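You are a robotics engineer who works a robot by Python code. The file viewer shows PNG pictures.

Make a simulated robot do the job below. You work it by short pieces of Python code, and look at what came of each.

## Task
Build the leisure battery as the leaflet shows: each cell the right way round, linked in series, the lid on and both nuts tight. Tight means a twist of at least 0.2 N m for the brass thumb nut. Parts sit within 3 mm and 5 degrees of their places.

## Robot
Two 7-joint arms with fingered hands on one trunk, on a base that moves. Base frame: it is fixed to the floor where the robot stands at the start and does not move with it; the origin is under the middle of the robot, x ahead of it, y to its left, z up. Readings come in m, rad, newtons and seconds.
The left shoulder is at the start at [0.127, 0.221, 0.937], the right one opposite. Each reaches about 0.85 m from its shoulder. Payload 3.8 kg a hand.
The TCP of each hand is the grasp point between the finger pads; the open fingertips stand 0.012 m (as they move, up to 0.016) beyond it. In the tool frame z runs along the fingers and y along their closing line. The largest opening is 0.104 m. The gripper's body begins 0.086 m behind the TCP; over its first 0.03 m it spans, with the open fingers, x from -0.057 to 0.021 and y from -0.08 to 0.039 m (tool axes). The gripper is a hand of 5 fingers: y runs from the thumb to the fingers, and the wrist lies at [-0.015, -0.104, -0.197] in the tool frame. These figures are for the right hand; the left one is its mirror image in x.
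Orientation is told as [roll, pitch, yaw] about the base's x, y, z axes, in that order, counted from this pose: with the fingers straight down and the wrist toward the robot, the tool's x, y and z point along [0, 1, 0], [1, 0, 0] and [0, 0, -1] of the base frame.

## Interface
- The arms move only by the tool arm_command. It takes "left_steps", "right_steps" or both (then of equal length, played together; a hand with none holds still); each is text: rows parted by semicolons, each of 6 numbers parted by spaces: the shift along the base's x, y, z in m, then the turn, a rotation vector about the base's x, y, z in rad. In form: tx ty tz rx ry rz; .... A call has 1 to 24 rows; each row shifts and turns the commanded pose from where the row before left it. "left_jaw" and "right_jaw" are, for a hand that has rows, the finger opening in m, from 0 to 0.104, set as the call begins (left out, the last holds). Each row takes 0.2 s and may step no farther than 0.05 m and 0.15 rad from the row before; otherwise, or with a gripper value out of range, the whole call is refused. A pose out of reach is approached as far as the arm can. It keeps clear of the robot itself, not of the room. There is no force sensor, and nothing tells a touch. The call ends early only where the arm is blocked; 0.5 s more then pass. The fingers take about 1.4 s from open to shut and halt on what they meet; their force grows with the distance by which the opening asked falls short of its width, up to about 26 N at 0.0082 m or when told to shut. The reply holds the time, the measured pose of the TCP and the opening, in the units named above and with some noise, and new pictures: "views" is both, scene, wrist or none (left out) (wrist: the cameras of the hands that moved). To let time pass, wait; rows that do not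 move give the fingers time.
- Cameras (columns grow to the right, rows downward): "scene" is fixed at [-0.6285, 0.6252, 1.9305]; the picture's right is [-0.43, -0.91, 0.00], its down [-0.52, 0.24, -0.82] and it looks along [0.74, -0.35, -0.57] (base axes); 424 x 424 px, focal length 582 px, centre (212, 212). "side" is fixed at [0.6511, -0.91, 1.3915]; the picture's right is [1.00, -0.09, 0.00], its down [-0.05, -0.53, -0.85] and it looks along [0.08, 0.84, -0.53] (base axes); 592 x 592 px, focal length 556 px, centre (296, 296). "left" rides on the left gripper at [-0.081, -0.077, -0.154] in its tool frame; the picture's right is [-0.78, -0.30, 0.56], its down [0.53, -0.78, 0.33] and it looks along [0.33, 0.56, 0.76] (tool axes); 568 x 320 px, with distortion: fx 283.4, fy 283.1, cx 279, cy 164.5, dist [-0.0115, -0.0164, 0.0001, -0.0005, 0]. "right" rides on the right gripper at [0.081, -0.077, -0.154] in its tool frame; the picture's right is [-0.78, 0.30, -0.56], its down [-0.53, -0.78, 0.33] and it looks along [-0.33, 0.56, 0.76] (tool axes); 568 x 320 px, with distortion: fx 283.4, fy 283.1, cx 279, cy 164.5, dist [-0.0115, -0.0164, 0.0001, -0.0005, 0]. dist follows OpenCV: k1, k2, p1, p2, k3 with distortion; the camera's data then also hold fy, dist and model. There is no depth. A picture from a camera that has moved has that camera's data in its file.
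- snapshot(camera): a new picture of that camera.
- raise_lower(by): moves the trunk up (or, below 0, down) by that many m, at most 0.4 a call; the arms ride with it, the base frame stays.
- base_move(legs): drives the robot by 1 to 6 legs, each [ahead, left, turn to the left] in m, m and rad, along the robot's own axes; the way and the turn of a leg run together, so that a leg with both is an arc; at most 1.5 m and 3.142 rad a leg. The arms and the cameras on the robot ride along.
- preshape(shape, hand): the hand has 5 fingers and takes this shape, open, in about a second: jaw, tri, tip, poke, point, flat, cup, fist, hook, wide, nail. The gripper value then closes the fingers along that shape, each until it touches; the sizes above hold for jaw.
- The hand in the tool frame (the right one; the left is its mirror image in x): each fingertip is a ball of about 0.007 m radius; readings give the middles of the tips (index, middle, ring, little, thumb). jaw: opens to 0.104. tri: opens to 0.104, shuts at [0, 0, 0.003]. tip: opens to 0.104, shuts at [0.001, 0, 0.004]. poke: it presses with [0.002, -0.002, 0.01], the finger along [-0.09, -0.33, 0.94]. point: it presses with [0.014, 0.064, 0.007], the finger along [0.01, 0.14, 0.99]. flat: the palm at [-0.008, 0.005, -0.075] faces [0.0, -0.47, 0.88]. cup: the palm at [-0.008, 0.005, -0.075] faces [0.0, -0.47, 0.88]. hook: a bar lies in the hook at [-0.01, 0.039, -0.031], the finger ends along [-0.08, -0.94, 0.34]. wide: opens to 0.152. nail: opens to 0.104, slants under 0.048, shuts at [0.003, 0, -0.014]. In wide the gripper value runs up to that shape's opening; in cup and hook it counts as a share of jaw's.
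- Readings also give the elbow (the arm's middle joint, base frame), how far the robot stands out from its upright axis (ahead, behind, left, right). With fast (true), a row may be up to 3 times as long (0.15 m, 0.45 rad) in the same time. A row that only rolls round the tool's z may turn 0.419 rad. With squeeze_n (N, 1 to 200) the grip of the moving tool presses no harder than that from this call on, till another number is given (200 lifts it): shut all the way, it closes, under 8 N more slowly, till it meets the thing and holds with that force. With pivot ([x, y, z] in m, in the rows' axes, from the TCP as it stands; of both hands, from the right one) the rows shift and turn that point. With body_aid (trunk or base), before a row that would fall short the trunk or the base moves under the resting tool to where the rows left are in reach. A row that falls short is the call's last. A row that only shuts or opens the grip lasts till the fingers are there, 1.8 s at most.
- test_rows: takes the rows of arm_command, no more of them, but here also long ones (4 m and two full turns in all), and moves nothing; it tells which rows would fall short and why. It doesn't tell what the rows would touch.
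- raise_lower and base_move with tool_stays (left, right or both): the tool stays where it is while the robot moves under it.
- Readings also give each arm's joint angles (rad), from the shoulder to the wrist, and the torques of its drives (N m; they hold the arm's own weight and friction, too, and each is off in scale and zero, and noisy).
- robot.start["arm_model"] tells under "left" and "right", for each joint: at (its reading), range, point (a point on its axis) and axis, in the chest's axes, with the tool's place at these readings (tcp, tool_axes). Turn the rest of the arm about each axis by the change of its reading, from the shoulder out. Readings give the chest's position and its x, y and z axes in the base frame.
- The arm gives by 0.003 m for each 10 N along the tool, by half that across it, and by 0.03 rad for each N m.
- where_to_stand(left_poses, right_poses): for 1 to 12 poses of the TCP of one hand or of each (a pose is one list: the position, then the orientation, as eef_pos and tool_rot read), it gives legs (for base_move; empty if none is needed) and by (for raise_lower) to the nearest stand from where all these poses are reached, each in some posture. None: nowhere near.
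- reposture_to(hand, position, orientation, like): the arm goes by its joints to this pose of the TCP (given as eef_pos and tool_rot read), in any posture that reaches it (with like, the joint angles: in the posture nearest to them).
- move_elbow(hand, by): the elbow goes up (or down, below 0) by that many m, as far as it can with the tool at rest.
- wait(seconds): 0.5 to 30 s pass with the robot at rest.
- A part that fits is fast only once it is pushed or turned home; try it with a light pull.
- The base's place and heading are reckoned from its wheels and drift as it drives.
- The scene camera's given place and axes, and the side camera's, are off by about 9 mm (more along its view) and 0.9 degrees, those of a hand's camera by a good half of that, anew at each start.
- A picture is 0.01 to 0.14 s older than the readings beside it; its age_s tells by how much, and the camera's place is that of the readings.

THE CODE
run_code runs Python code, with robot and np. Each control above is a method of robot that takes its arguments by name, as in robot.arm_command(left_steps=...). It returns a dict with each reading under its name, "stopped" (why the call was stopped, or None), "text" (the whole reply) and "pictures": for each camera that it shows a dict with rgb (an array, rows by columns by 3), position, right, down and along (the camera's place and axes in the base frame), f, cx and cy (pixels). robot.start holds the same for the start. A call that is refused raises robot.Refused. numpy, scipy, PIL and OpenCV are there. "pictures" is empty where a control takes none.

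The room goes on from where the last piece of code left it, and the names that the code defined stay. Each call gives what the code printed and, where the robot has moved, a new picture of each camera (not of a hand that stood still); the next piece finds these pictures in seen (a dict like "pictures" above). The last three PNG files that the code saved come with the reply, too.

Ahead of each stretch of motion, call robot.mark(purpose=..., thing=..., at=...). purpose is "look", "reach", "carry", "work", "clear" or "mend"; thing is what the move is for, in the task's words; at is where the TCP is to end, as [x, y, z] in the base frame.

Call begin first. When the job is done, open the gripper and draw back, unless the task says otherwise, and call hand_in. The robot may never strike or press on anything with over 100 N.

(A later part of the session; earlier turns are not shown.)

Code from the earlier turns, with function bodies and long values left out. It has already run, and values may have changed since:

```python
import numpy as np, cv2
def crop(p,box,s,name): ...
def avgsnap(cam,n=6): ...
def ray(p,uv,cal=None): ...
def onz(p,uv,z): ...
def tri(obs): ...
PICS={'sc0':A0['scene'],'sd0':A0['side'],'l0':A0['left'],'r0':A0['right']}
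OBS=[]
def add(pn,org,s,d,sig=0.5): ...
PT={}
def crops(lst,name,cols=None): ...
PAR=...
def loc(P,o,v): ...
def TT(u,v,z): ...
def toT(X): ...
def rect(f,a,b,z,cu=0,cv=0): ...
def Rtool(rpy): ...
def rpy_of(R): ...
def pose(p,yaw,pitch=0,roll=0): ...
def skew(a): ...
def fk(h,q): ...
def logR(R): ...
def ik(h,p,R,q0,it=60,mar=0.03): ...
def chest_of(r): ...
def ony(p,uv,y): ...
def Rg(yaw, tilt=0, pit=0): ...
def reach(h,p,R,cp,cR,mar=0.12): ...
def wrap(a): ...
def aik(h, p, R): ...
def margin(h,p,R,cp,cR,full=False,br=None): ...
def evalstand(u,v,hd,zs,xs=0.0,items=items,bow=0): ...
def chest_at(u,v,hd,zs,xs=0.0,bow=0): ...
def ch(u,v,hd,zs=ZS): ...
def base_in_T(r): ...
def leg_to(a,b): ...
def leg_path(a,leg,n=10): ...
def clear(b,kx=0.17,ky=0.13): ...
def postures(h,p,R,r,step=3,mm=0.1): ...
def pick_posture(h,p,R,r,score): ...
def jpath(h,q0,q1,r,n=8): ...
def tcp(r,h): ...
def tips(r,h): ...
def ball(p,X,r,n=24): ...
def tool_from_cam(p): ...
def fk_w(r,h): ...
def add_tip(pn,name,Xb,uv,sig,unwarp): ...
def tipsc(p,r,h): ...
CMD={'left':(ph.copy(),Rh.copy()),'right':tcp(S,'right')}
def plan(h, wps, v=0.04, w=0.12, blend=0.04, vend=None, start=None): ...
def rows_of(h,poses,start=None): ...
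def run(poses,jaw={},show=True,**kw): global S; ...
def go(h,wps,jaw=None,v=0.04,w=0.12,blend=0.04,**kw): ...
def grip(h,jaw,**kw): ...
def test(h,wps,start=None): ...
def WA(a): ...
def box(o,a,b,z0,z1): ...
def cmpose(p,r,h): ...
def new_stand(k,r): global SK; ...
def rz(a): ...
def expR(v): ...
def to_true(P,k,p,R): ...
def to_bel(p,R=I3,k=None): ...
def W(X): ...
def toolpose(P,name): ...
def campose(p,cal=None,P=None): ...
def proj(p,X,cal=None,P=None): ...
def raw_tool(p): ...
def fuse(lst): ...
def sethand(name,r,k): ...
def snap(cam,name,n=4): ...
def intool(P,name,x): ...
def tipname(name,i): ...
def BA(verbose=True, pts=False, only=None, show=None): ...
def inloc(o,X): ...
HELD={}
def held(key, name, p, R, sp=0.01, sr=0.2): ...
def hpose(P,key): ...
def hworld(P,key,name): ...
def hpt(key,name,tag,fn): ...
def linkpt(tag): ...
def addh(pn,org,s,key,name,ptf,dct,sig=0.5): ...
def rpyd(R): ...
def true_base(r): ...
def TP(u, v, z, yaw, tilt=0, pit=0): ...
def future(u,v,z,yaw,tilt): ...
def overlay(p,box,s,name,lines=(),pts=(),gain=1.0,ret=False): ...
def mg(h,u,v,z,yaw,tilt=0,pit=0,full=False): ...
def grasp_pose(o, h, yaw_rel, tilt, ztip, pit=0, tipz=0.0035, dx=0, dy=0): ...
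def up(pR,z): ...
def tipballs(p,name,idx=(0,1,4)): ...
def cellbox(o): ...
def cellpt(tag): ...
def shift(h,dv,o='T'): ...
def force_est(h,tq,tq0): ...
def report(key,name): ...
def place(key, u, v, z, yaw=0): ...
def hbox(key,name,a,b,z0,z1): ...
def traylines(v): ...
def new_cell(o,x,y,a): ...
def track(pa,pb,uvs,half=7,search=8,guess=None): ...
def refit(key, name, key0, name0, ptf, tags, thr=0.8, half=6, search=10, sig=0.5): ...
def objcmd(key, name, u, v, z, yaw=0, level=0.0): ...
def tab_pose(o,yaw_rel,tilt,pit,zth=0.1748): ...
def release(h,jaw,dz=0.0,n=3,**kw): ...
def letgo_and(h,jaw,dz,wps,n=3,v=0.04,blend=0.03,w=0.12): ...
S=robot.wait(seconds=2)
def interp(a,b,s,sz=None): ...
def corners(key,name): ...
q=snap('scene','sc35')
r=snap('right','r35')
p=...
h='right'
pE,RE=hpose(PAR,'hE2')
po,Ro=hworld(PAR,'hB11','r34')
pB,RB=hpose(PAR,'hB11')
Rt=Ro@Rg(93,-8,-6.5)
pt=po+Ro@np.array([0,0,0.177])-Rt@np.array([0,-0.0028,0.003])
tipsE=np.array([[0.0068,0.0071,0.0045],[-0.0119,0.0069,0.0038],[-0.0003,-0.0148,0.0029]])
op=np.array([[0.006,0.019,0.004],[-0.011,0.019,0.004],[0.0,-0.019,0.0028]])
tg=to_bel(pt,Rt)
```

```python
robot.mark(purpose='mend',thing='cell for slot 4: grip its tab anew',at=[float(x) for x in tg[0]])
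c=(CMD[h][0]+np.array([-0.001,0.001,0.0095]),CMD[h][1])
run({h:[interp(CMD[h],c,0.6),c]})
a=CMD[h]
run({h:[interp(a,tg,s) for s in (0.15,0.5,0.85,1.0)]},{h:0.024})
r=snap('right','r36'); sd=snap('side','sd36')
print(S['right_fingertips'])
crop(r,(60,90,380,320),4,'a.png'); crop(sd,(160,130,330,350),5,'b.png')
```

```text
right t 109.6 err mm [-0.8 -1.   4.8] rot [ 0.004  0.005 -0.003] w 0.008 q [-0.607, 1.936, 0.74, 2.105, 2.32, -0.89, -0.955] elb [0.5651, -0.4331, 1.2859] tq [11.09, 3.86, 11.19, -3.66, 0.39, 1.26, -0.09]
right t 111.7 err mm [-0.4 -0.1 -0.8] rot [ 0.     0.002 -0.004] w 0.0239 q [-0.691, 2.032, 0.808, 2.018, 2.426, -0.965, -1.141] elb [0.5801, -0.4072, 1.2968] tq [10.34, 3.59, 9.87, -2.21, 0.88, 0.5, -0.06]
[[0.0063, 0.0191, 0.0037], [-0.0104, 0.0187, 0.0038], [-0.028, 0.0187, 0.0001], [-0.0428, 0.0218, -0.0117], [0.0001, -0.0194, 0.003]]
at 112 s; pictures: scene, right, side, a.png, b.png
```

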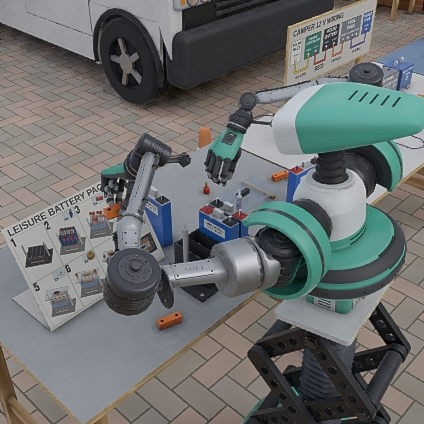

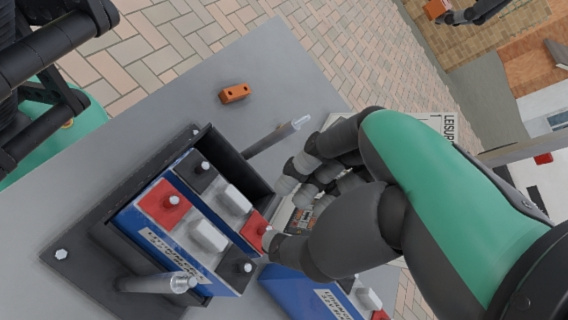

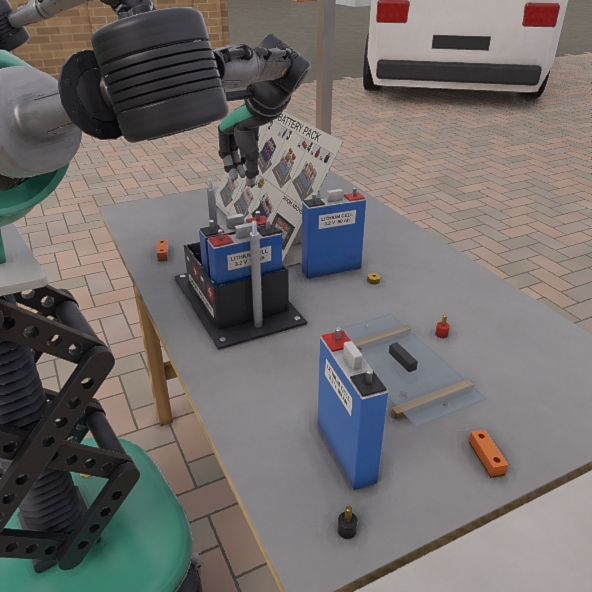

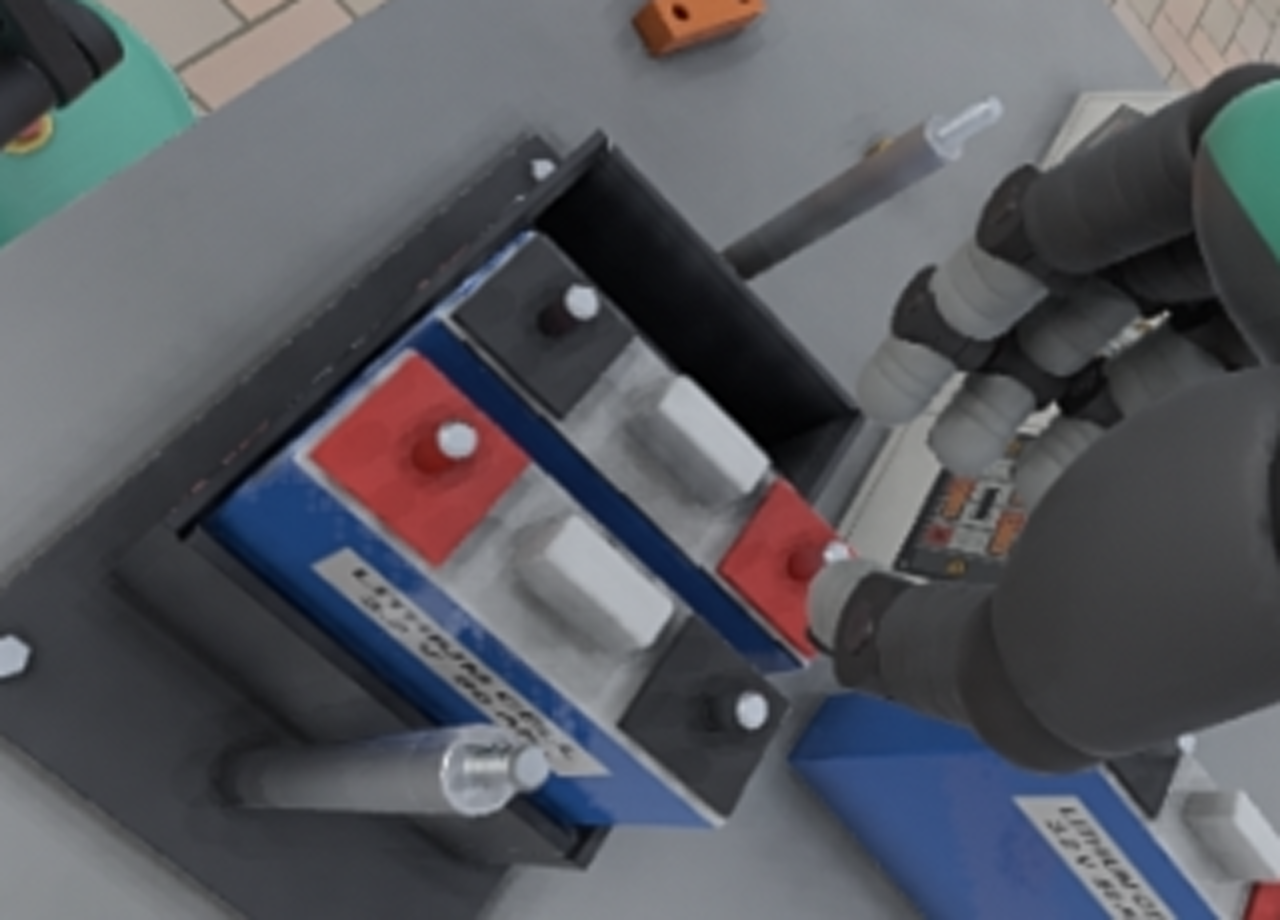

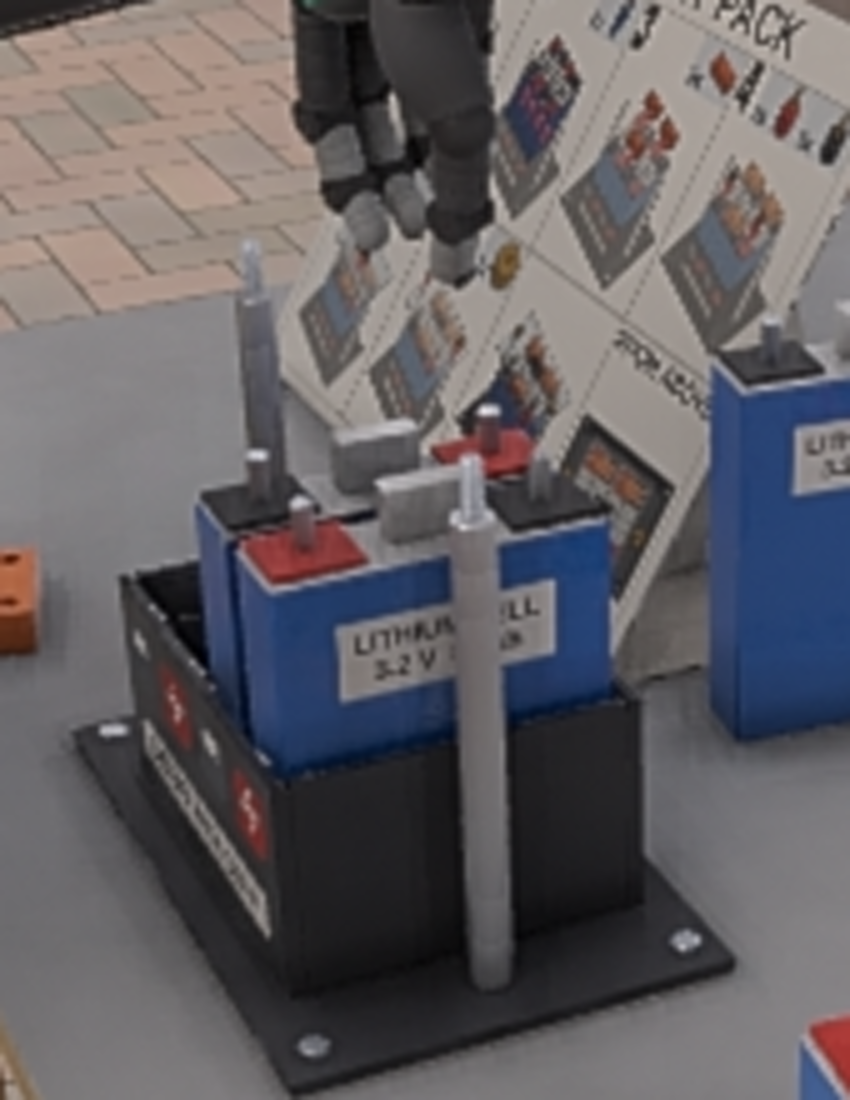

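```python
print({k:round(v,4) for k,v in PAR.items() if '@' not in k and not k.startswith('H')and len(k)<8})
```

```text
{'zt': np.float64(0.7806), 'cl': np.float64(0.0643), 'cw': np.float64(0.0173), 'ch': np.float64(0.1631), 'sh': np.float64(0.1842), 'ss': np.float64(0.0451), 'tl': np.float64(0.016), 'tw': np.float64(0.0051), 'th': np.float64(0.1851), 'A_x': np.float64(0.8192), 'A_y': np.float64(0.1486), 'A_a': np.float64(0.2738), 'B_x': np.float64(0.8074), 'B_y': np.float64(0.0485), 'B_a': np.float64(3.5186), 'C_x': np.float64(0.697), 'C_y': np.float64(-0.1873), 'C_a': np.float64(0.3771), 'D_x': np.float64(0.7675), 'D_y': np.float64(-0.3718), 'D_a': np.float64(1.8384), 'T_x': np.float64(0.6104), 'T_y': np.float64(0.0422), 'T_a': np.float64(0.377), 'bu': np.float64(0.075), 'bv': np.float64(0.1251), 'bz': np.float64(0.0093), 'pv': np.float64(0.1122), 'pz': np.float64(0.219), 'sz': np.float64(0.1973), 'S1_x': np.float64(-0.0025), 'S1_y': np.float64(0.0006), 'S1_a': np.float64(-0.0112), 'S1_z': np.float64(0.0003), 'll': np.float64(0.0326), 'lw': np.float64(0.0106), 'lh': np.float64(0.0211), 'ls': np.float64(0.0219), 'L1_x': np.float64(0.4381), 'L1_y': np.float64(0.253), 'L1_a': np.float64(1.6645), 'L2_x': np.float64(1.1036), 'L2_y': np.float64(0.0416), 'L2_a': np.float64(0.9664), 'L3_x': np.float64(0.9634), 'L3_y': np.float64(-0.3991), 'L3_a': np.float64(1.6753), 'l0#0': np.float64(0.0002), 'l0#1': np.float64(0.0), 'l0#2': np.float64(0.0001), 'l0#3': np.float64(-0.0001), 'l0#4': np.float64(-0.0002), 'l0#5': np.float64(-0.0002), 'r0#0': np.float64(-0.0003), 'r0#1': np.float64(-0.0001), 'r0#2': np.float64(0.0001), 'r0#3': np.float64(-0.0004), 'r0#4': np.float64(0.0002), 'r0#5': np.float64(-0.0002), 'l1#0': np.float64(-0.0), 'l1#1': np.float64(-0.0), 'l1#2': np.float64(0.0002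), 'l1#3': np.float64(0.0001), 'l1#4': np.float64(0.0007), 'l1#5': np.float64(0.0), 'r1#0': np.float64(0.0002), 'r1#1': np.float64(0.0003), 'r1#2': np.float64(0.0001), 'r1#3': np.float64(0.0008), 'r1#4': np.float64(-0.0007), 'r1#5': np.float64(0.0007), 'l2#0': np.float64(-0.0001), 'l2#1': np.float64(0.0001), 'l2#2': np.float64(-0.0002), 'l2#3': np.float64(0.001), 'l2#4': np.float64(0.0001), 'l2#5': np.float64(0.0003), 'l3#0': np.float64(-0.0001), 'l3#1': np.float64(-0.0003), 'l3#2': np.float64(-0.0001), 'l3#3': np.float64(-0.0003), 'l3#4': np.float64(-0.0001), 'l3#5': np.float64(0.0001), 'l4#0': np.float64(0.0003), 'l4#1': np.float64(0.0002), 'l4#2': np.float64(0.0001), 'l4#3': np.float64(0.0003), 'l4#4': np.float64(-0.0001), 'l4#5': np.float64(-0.0001), 'l5#0': np.float64(-0.0002), 'l5#1': np.float64(0.0001), 'l5#2': np.float64(-0.0), 'l5#3': np.float64(0.0), 'l5#4': np.float64(-0.0), 'l5#5': np.float64(0.0), 'S2_x': np.float64(-0.0021), 'S2_y': np.float64(0.0018), 'S2_a': np.float64(0.0011), 'S2_z': np.float64(0.0002), 'K_x': np.float64(0.8896), 'K_y': np.float64(-0.2021), 'K_a': np.float64(0.3784), 'ku': np.float64(0.0658), 'kv': np.float64(0.129), 'kz': np.float64(0.0174), 'kp': np.float64(0.1119), 'ktu': np.float64(0.0448), 'ktv': np.float64(0.0665), 'r6#0': np.float64(-0.0006), 'r6#1': np.float64(0.0005), 'r6#2': np.float64(0.0003), 'r6#3': np.float64(0.0004), 'r6#4': np.float64(0.0003), 'r6#5': np.float64(0.0003), 'l6#0': np.float64(-0.0001), 'l6#1': np.float64(-0.0001), 'l6#2': np.float64(0.0), 'l6#3': np.float64(-0.0002), 'l6#4': np.float64(0.0001), 'l6#5': np.float64(-0.0), 'lx': np.float64(0.0419), 'lz0': np.float64(0.1137), 'lz1': np.float64(0.1436), 'px0': np.float64(0.0276), 'px1': np.float64(0.0626), 'py': np.float64(0.0152), 'pdz': np.float64(0.1672), 'r7#0':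 np.float64(0.0001), 'r7#1': np.float64(-0.0001), 'r7#2': np.float64(-0.0003), 'r7#3': np.float64(0.0004), 'r7#4': np.float64(0.0004), 'r7#5': np.float64(-0.0007), 'r8#0': np.float64(0.0003), 'r8#1': np.float64(-0.0001), 'r8#2': np.float64(0.0002), 'r8#3': np.float64(-0.0002), 'r8#4': np.float64(-0.0005), 'r8#5': np.float64(0.0002), 'E_x': np.float64(0.7453), 'E_y': np.float64(-0.1696), 'E_a': np.float64(1.4165), 'r9#0': np.float64(0.0003), 'r9#1': np.float64(-0.0002), 'r9#2': np.float64(-0.0003), 'r9#3': np.float64(-0.0), 'r9#4': np.float64(-0.0002), 'r9#5': np.float64(-0.0001), 'r10#0': np.float64(0.0007), 'r10#1': np.float64(-0.0), 'r10#2': np.float64(-0.0003), 'r10#3': np.float64(0.0002), 'r10#4': np.float64(-0.0006), 'r10#5': np.float64(0.0001), 'r12#0': np.float64(0.0001), 'r12#1': np.float64(-0.0003), 'r12#2': np.float64(-0.0003), 'r12#3': np.float64(-0.0003), 'r12#4': np.float64(-0.0), 'r12#5': np.float64(-0.0001), 'r15#0': np.float64(-0.0), 'r15#1': np.float64(-0.0), 'r15#2': np.float64(-0.0), 'r15#3': np.float64(-0.0), 'r15#4': np.float64(-0.0), 'r15#5': np.float64(-0.0), 'r16#0': np.float64(0.0), 'r16#1': np.float64(-0.0), 'r16#2': np.float64(0.0), 'r16#3': np.float64(-0.0), 'r16#4': np.float64(0.0), 'r16#5': np.float64(0.0), 'r17#0': np.float64(-0.0), 'r17#1': np.float64(-0.0), 'r17#2': np.float64(-0.0), 'r17#3': np.float64(0.0), 'r17#4': np.float64(0.0), 'r17#5': np.float64(-0.0), 'r18#0': np.float64(-0.0), 'r18#1': np.float64(0.0), 'r18#2': np.float64(0.0), 'r18#3': np.float64(-0.0), 'r18#4': np.float64(0.0), 'r18#5': np.float64(-0.0), 'r19#0': np.float64(0.0004), 'r19#1': np.float64(0.0001), 'r19#2': np.float64(0.0002), 'r19#3': np.float64(0.0001), 'r19#4': np.float64(0.0002), 'r19#5': np.float64(-0.0002), 'r20#0': np.float64(-0.0), 'r20#1': np.float64(0.0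), 'r20#2': np.float64(0.0), 'r20#3': np.float64(-0.0), 'r20#4': np.float64(0.0), 'r20#5': np.float64(-0.0), 'r21#0': np.float64(0.0), 'r21#1': np.float64(-0.0), 'r21#2': np.float64(-0.0), 'r21#3': np.float64(0.0), 'r21#4': np.float64(-0.0), 'r21#5': np.float64(-0.0), 'r22#0': np.float64(0.0003), 'r22#1': np.float64(-0.0008), 'r22#2': np.float64(0.0002), 'r22#3': np.float64(-0.0006), 'r22#4': np.float64(0.0006), 'r22#5': np.float64(0.0006), 'r24#0': np.float64(0.0006), 'r24#1': np.float64(-0.0003), 'r24#2': np.float64(-0.0004), 'r24#3': np.float64(-0.0001), 'r24#4': np.float64(-0.0003), 'r24#5': np.float64(0.0001), 'r25#0': np.float64(0.0005), 'r25#1': np.float64(-0.0009), 'r25#2': np.float64(0.0001), 'r25#3': np.float64(-0.0009), 'r25#4': np.float64(-0.0002), 'r25#5': np.float64(-0.0004), 'r26#0': np.float64(0.0005), 'r26#1': np.float64(-0.0008), 'r26#2': np.float64(0.0), 'r26#3': np.float64(0.0001), 'r26#4': np.float64(0.0009), 'r26#5': np.float64(-0.0007), 'r27#0': np.float64(0.0007), 'r27#1': np.float64(-0.0005), 'r27#2': np.float64(-0.0007), 'r27#3': np.float64(0.0004), 'r27#4': np.float64(-0.0002), 'r27#5': np.float64(0.0004), 'r28#0': np.float64(0.0007), 'r28#1': np.float64(-0.0011), 'r28#2': np.float64(-0.0003), 'r28#3': np.float64(-0.0002), 'r28#4': np.float64(-0.0001), 'r28#5': np.float64(-0.0002), 'r29#0': np.float64(0.0009), 'r29#1': np.float64(-0.0007), 'r29#2': np.float64(-0.0004), 'r29#3': np.float64(0.0005), 'r29#4': np.float64(-0.0008), 'r29#5': np.float64(-0.0004), 'r30#0': np.float64(-0.0), 'r30#1': np.float64(-0.0), 'r30#2': np.float64(-0.0), 'r30#3': np.float64(0.0), 'r30#4': np.float64(-0.0), 'r30#5': np.float64(0.0), 'r31#0': np.float64(-0.0), 'r31#1': np.float64(-0.0), 'r31#2': np.float64(-0.0), 'r31#3': np.float64(-0.0), 'r31#4': np.float64(-0.0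), 'r31#5': np.float64(-0.0), 'r32#0': np.float64(0.0), 'r32#1': np.float64(-0.0), 'r32#2': np.float64(-0.0), 'r32#3': np.float64(-0.0), 'r32#4': np.float64(-0.0), 'r32#5': np.float64(-0.0), 'r33#0': np.float64(0.0011), 'r33#1': np.float64(-0.0005), 'r33#2': np.float64(0.0005), 'r33#3': np.float64(-0.0002), 'r33#4': np.float64(-0.0001), 'r33#5': np.float64(0.0001), 'r34#0': np.float64(0.0003), 'r34#1': np.float64(-0.0005), 'r34#2': np.float64(0.0001), 'r34#3': np.float64(-0.0), 'r34#4': np.float64(0.0001), 'r34#5': np.float64(-0.0004)}
at 112 s; pictures: none, as the robot has not moved
```

```python
def tbox(u,v,a,b,z0,z1):
    f=lambda x,y,z: TT(u+x,v+y,z)
    return [rect(f,a,b,z0),rect(f,a,b,z1)]+[[f(sx*a,sy*b,z0),f(sx*a,sy*b,z1)] for sx in(1,-1) for sy in(1,-1)]
def seated(v,zf=0.006): 
    return [rect(lambda x,y,z:TT(x,v+y,z),PAR['cl'],PAR['cw'],PAR['ch']+zf),rect(lambda x,y,z:TT(x,v+y,z),PAR['tl'],PAR['tw'],PAR['th']+zf)],[TT(s*PAR['ss'],v,PAR['sh']+zf) for s in(1,-1)]
L=[];P_=[]
for v in(-.022,-.066):
    a,b=seated(v); L+=a; P_+=b
P_+=[PT['pL'],PT['pR'],PT['bFR'],PT['bFL']]
overlay(PICS['r36'],(90,110,330,310),6,'a.png',L,P_)
overlay(PICS['sd36'],(170,170,320,350),7,'b.png',L,P_)
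```

```text
at 112 s; pictures: a.png, b.png
```

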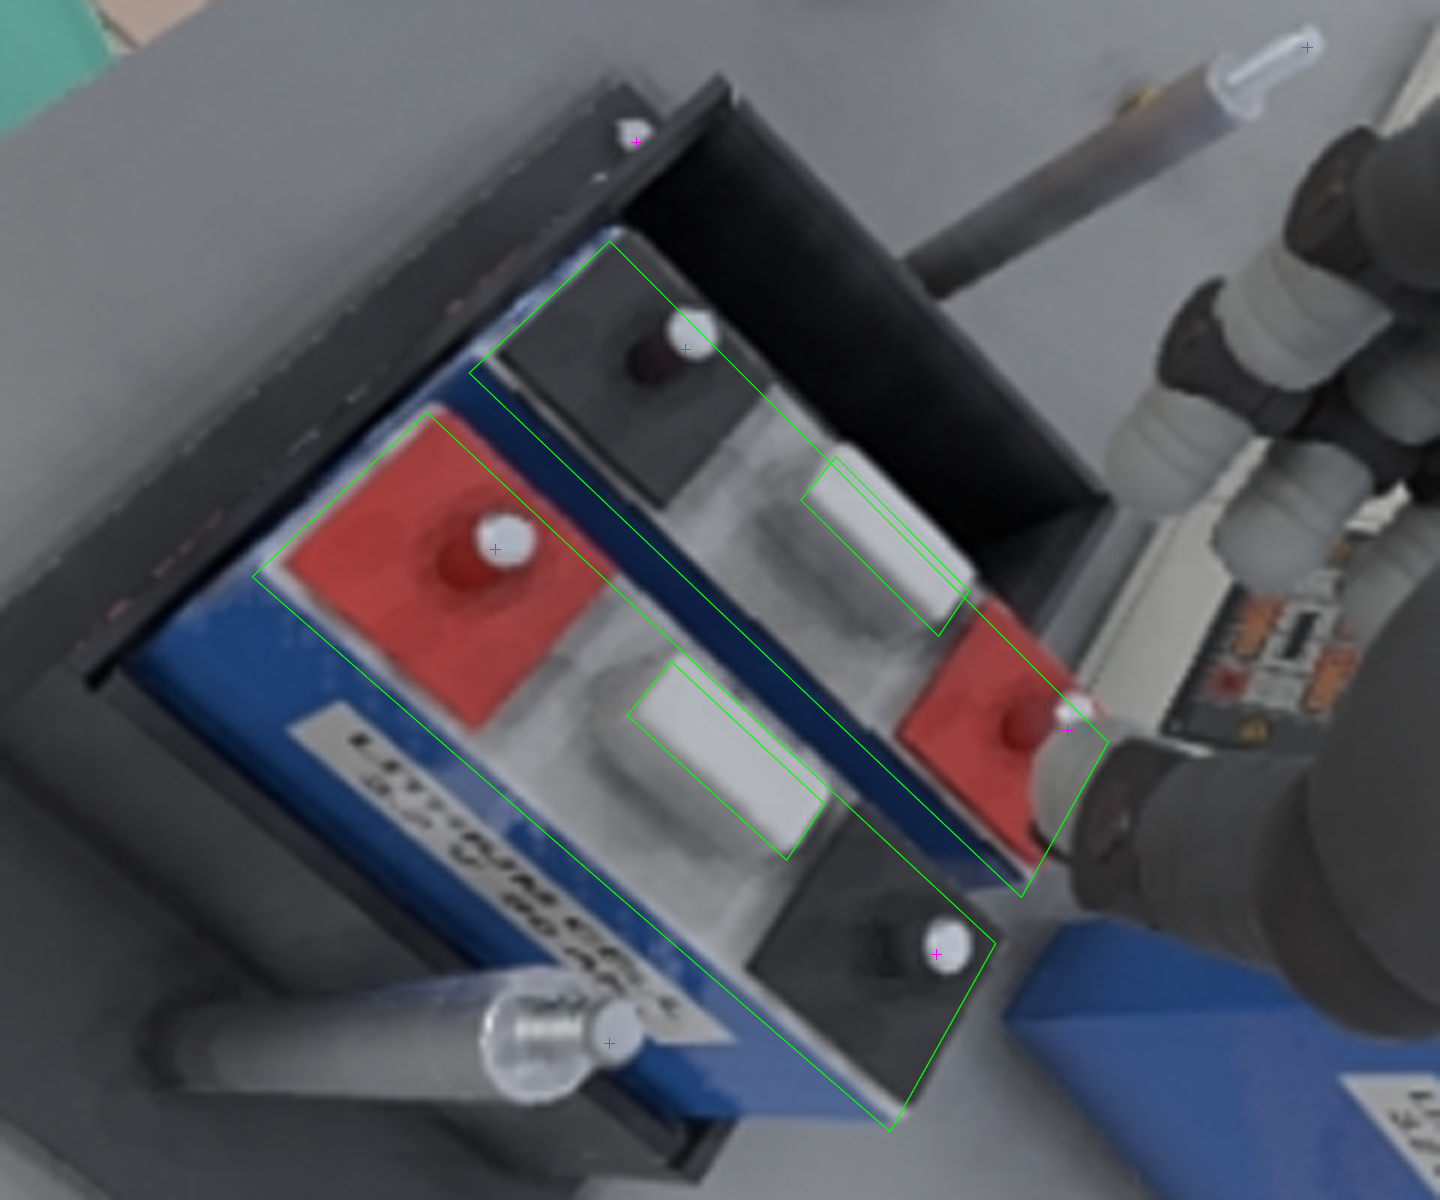

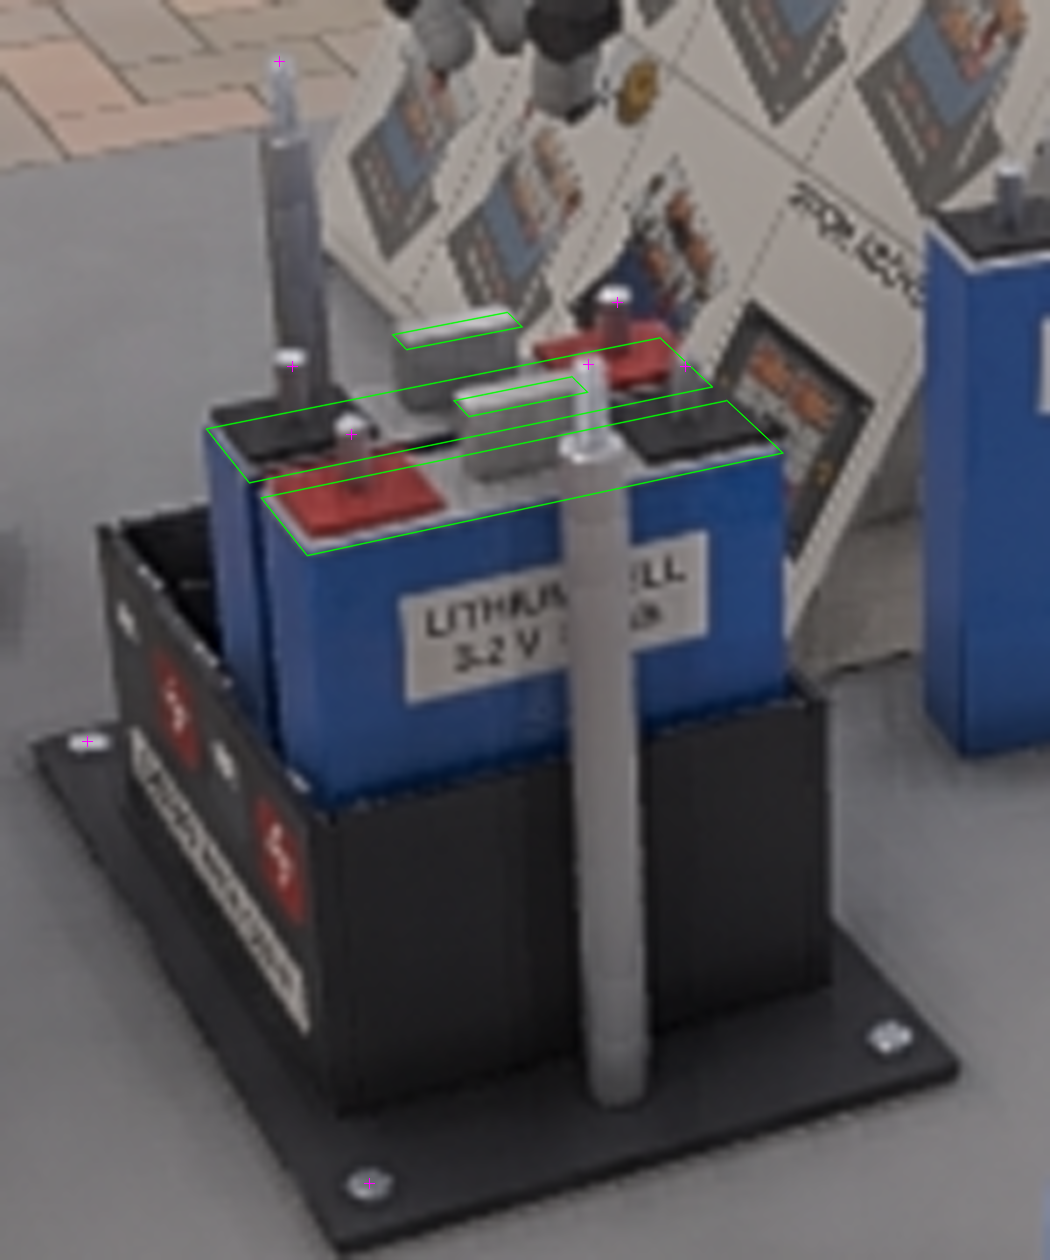

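```python
h='right'
def e2_pose(o,flip=False,z=0.1772,yaw=93,tilt=-7,pit=-7.5,dx=0.0):
    Ro=rz(PAR[o+'_a']+(np.pi if flip else 0)); Rt=Ro@Rg(yaw,tilt,pit)
    return loc(PAR,o,[0,0,z])+Ro@[dx,0,0]-Rt@np.array([0,-0.0028,0.003]),Rt
pt,Rt=e2_pose('A')
print('tips in obj',np.round([inloc('A',pt+Rt@t) for t in tipsE],4))
g=to_bel(pt,Rt)
pre=up(g,0.022)
mid=interp(CMD[h],pre,0.75); mid[0][2]=pre[0][2]+0.04
print(toT(pt),mg(h,0.233,0.022,0.18,87,-7,-7.5),mg(h,0.0,0.066,0.29,93,-7,-7.5),mg(h,0.0,0.066,0.185,93,-7,-7.5))
t=test(h,[mid,pre,g])
robot.mark(purpose='reach',thing='cell for slot 1 (its tab)',at=[float(x) for x in g[0]])
go(h,[mid,pre],jaw=0.028,v=0.04,blend=0.03)
r=snap('right','r37'); sd=snap('side','sd37')
L=box('A',PAR['cl'],PAR['cw'],0,PAR['ch'])+box('A',PAR['tl'],PAR['tw'],PAR['ch'],PAR['th'])
overlay(r,(130,120,400,320),5,'a.png',L+tipballs(r,'r37'),[PT['Ar'],PT['Ab']])
overlay(sd,(280,130,400,290),7,'b.png',L+tipballs(sd,'r37'),[PT['Ar'],PT['Ab']])
```

```text
tips in obj [[-0.0072  0.0096  0.1762]
 [ 0.0112  0.0103  0.1791]
 [ 0.0011 -0.0119  0.1758]]
[0.233  0.0245 0.1805] 0.44124389192003677 0.4535605239007494 0.459299665072471
right hand would fall short: row 2, 3 (row 2: joint 1, 2 at its end (1 is at the shoulder); short by 0.041 m and 0.035 rad; another posture of the arm reaches the last pose; with body_aid the robot looks for a place from which the rows are in reach)
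right fingertips at the last pose, as now bent (base frame): [[0.805, 0.17, 0.959], [0.821, 0.175, 0.961], [0.837, 0.18, 0.967], [0.849, 0.185, 0.981], [0.823, 0.135, 0.956]]
STOPPED None  1, 2 at its end (1 is at the shoulder); short by 0.008 m and 0.0 rad)
right joints allow a turn about the tool's z of: [0.524, 0.0]
trunk travel left (down, up): [-0.281, 0.176]
robot x, y, heading: [0.2041, -0.0784, 0.527]
stands out: [0.664, 0.369, 0.537, 0.441]
chest position: [0.2002, -0.0788, 1.2113]
chest axes: [[0.8595, 0.5047, -0.0806], [-0.5063, 0.8623, 0.0002], [0.0696, 0.0406, 0.9967]]
at 114 s; pictures: scene, right, side, a.png, b.png
```

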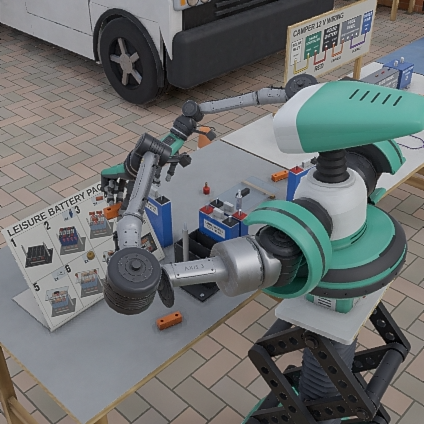

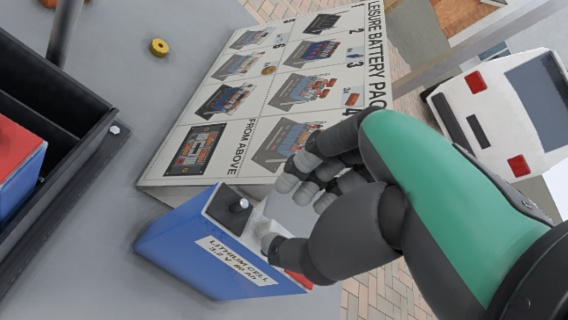

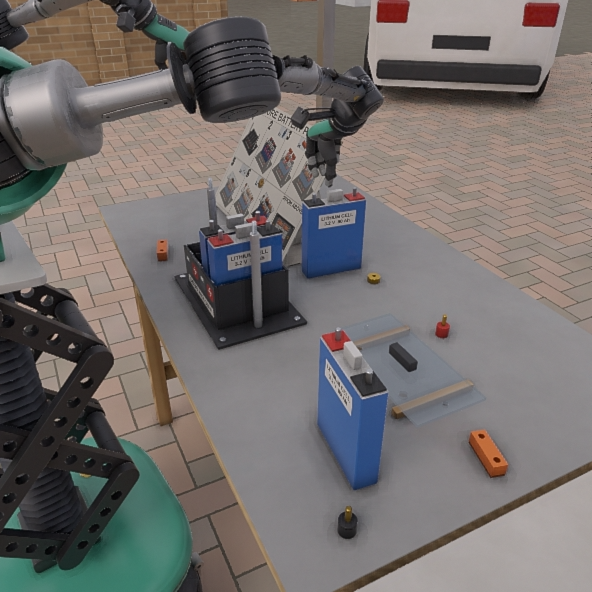

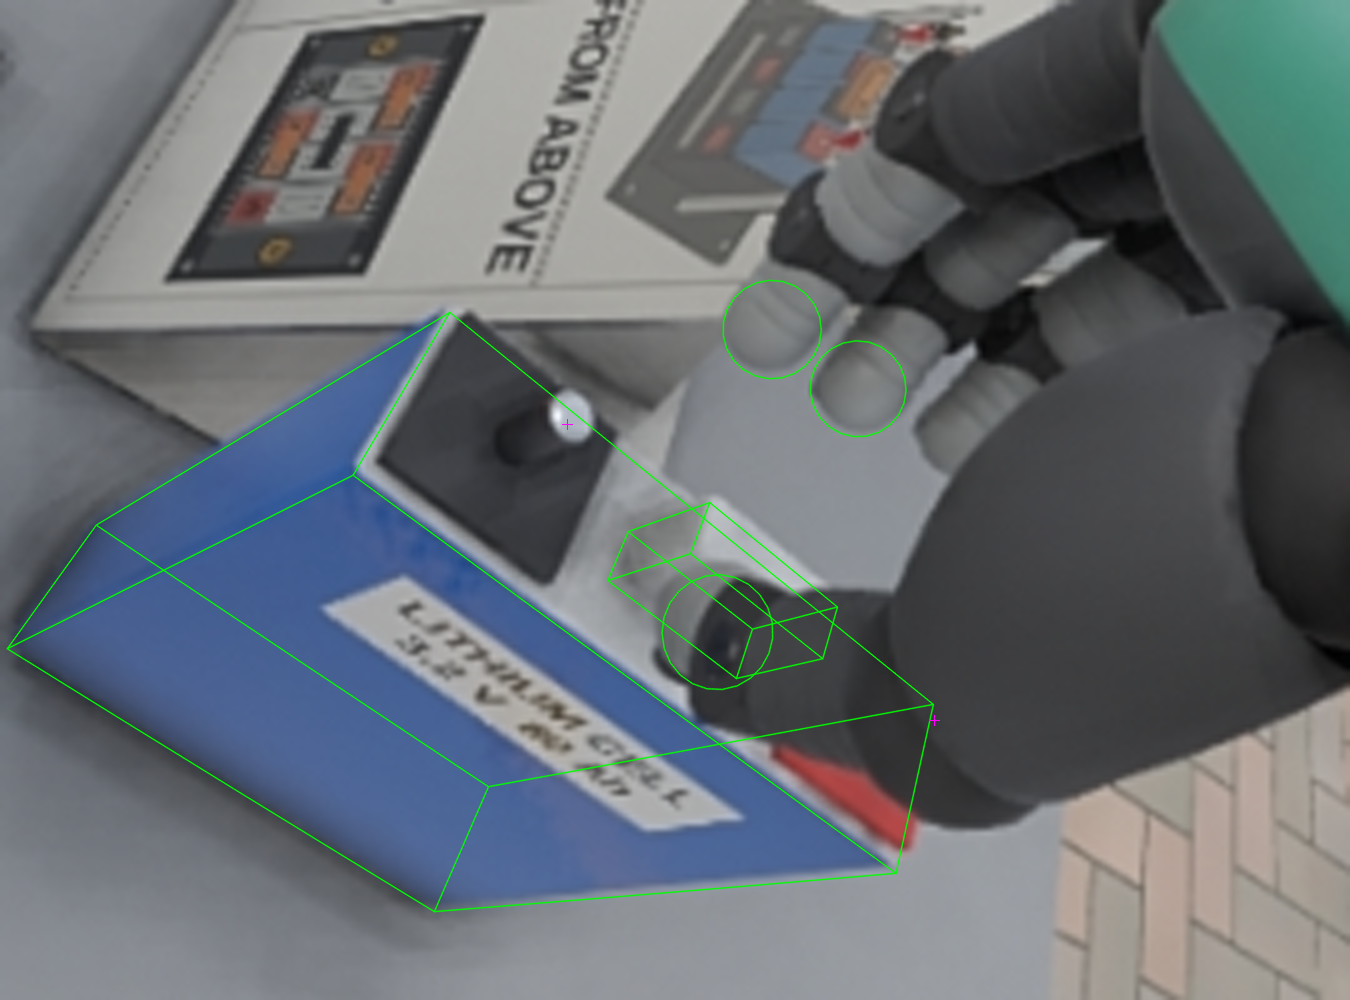

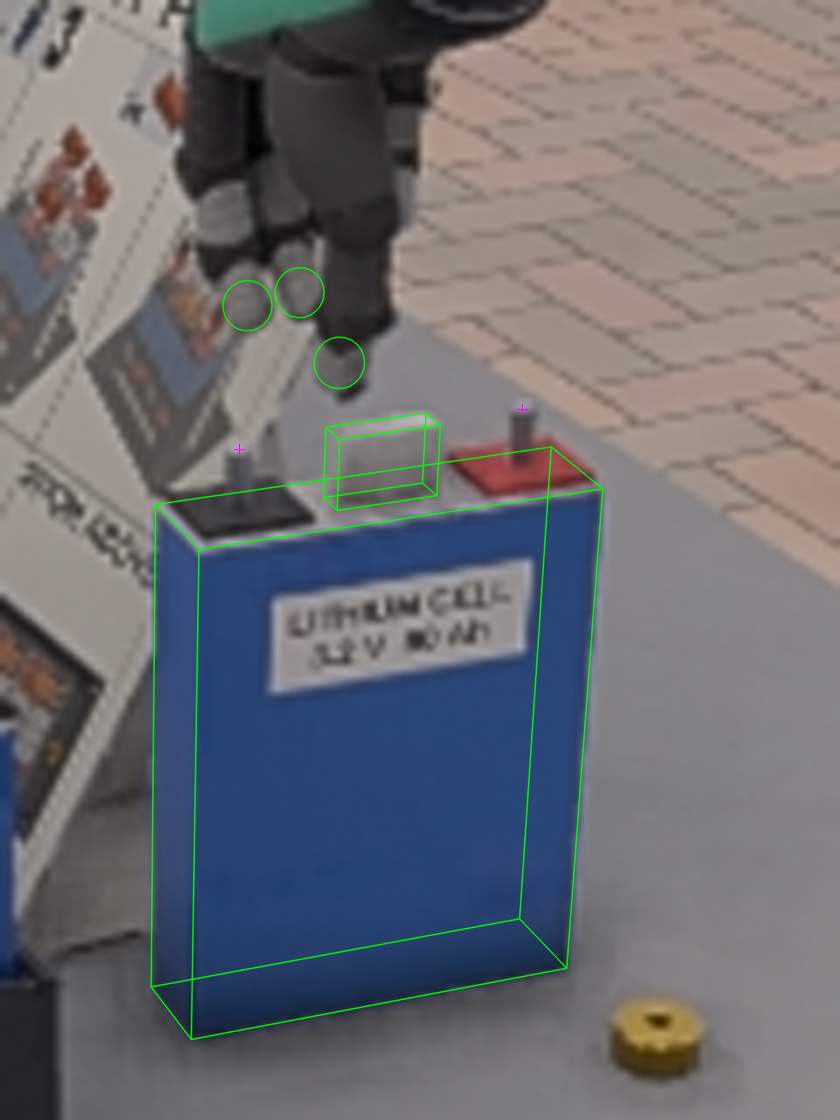

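```python
print(S['text'])
print([ (j['range']) for j in robot.start['arm_model']['right']['joints']] if 'joints' in robot.start['arm_model']['right'] else robot.start['arm_model']['right'])
print(np.round(1000*(tcp(S,h)[0]-pre[0]),1),np.degrees(logR(tcp(S,h)[1]@pre[1].T)))
```

```text
time: 113.8
left_eef_pos: [0.506, 0.3417, 1.1432]
left_tool_rot: [0.344, -0.001, 0.131]
left_width: 0.0163
left_shape: tri
left_fingertips: [[-0.01, 0.0131, 0.0039], [0.0095, 0.0126, 0.0041], [0.0252, -0.0042, -0.0664], [0.0373, -0.0063, -0.0716], [0.0001, -0.0187, 0.0038]]
left_joint angles: [1.848, 1.107, -1.381, 2.166, 1.215, -1.482, 0.534]
left_joint torques: [17.33, 0.1, 5.22, -1.62, -0.78, 0.6, -0.08]
left_elbow: [0.1276, 0.4211, 1.2421]
right_eef_pos: [0.7897, 0.1285, 1.0073]
right_tool_rot: [-0.116, -0.116, 1.947]
right_width: 0.027
right_shape: jaw
right_fingertips: [[0.0062, 0.0209, 0.0039], [-0.0106, 0.0209, 0.0046], [-0.0267, 0.0214, 0.0009], [-0.0435, 0.0243, -0.0113], [0.0001, -0.0223, 0.0028]]
right_joint angles: [-1.182, 2.555, 0.97, 1.192, 2.721, -0.855, -1.358]
right_joint torques: [18.46, 0.12, 9.36, -2.58, 0.88, 0.51, -0.02]
right_elbow: [0.6323, -0.2446, 1.2693]
right hand out of reach, approached as far as the arm can: row 7 (row 7: joint 1, 2 at its end (1 is at the shoulder); short by 0.008 m and 0.0 rad)
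right joints allow a turn about the tool's z of: [0.524, 0.0]
trunk travel left (down, up): [-0.281, 0.176]
robot x, y, heading: [0.2041, -0.0784, 0.527]
stands out: [0.664, 0.369, 0.537, 0.441]
chest position: [0.2002, -0.0788, 1.2113]
chest axes: [[0.8595, 0.5047, -0.0806], [-0.5063, 0.8623, 0.0002], [0.0696, 0.0406, 0.9967]]
{'at': [0.49532, 2.16246, 0.6922, 1.51652, 2.0553, -1.61879, 0.3159], 'range': [[-1.15192, 2.96706], [-0.40143, 2.56563], [-2.56563, 2.56563], [0.03491, 2.51327], [-2.86234, 2.86234], [-2.00713, 2.00713], [-3.00197, 3.00197]], 'point': [[0.0396, -0.152, 0.0001], [0.0396, -0.221, 0.0001], [0.0163, -0.2938, 0.0431], [-0.0253, -0.4529, 0.168], [0.0092, -0.4454, 0.2712], [0.1007, -0.3762, 0.4624], [0.1491, -0.3762, 0.4362]], 'axis': [[0.0, -1.0, 0.0001], [-0.8797, 0.0, -0.4756], [-0.2653, -0.83, 0.4907], [-0.8653, 0.4294, 0.2586], [0.4103, 0.3104, 0.8575], [0.1482, -0.9505, 0.2732], [0.8791, 0.0001, -0.4766]], 'slides': [False, False, False, False, False, False, False], 'tcp': [0.2776, -0.3611, 0.3264], 'tool_axes': [[-0.0001, 1.0, 0.0], [0.9097, 0.0001, 0.4152], [0.4152, 0.0001, -0.9097]]}
[-26.1 -24.7  24. ] [-0.8909  0.1034  1.9353]
at 114 s; pictures: none, as the robot has not moved
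```

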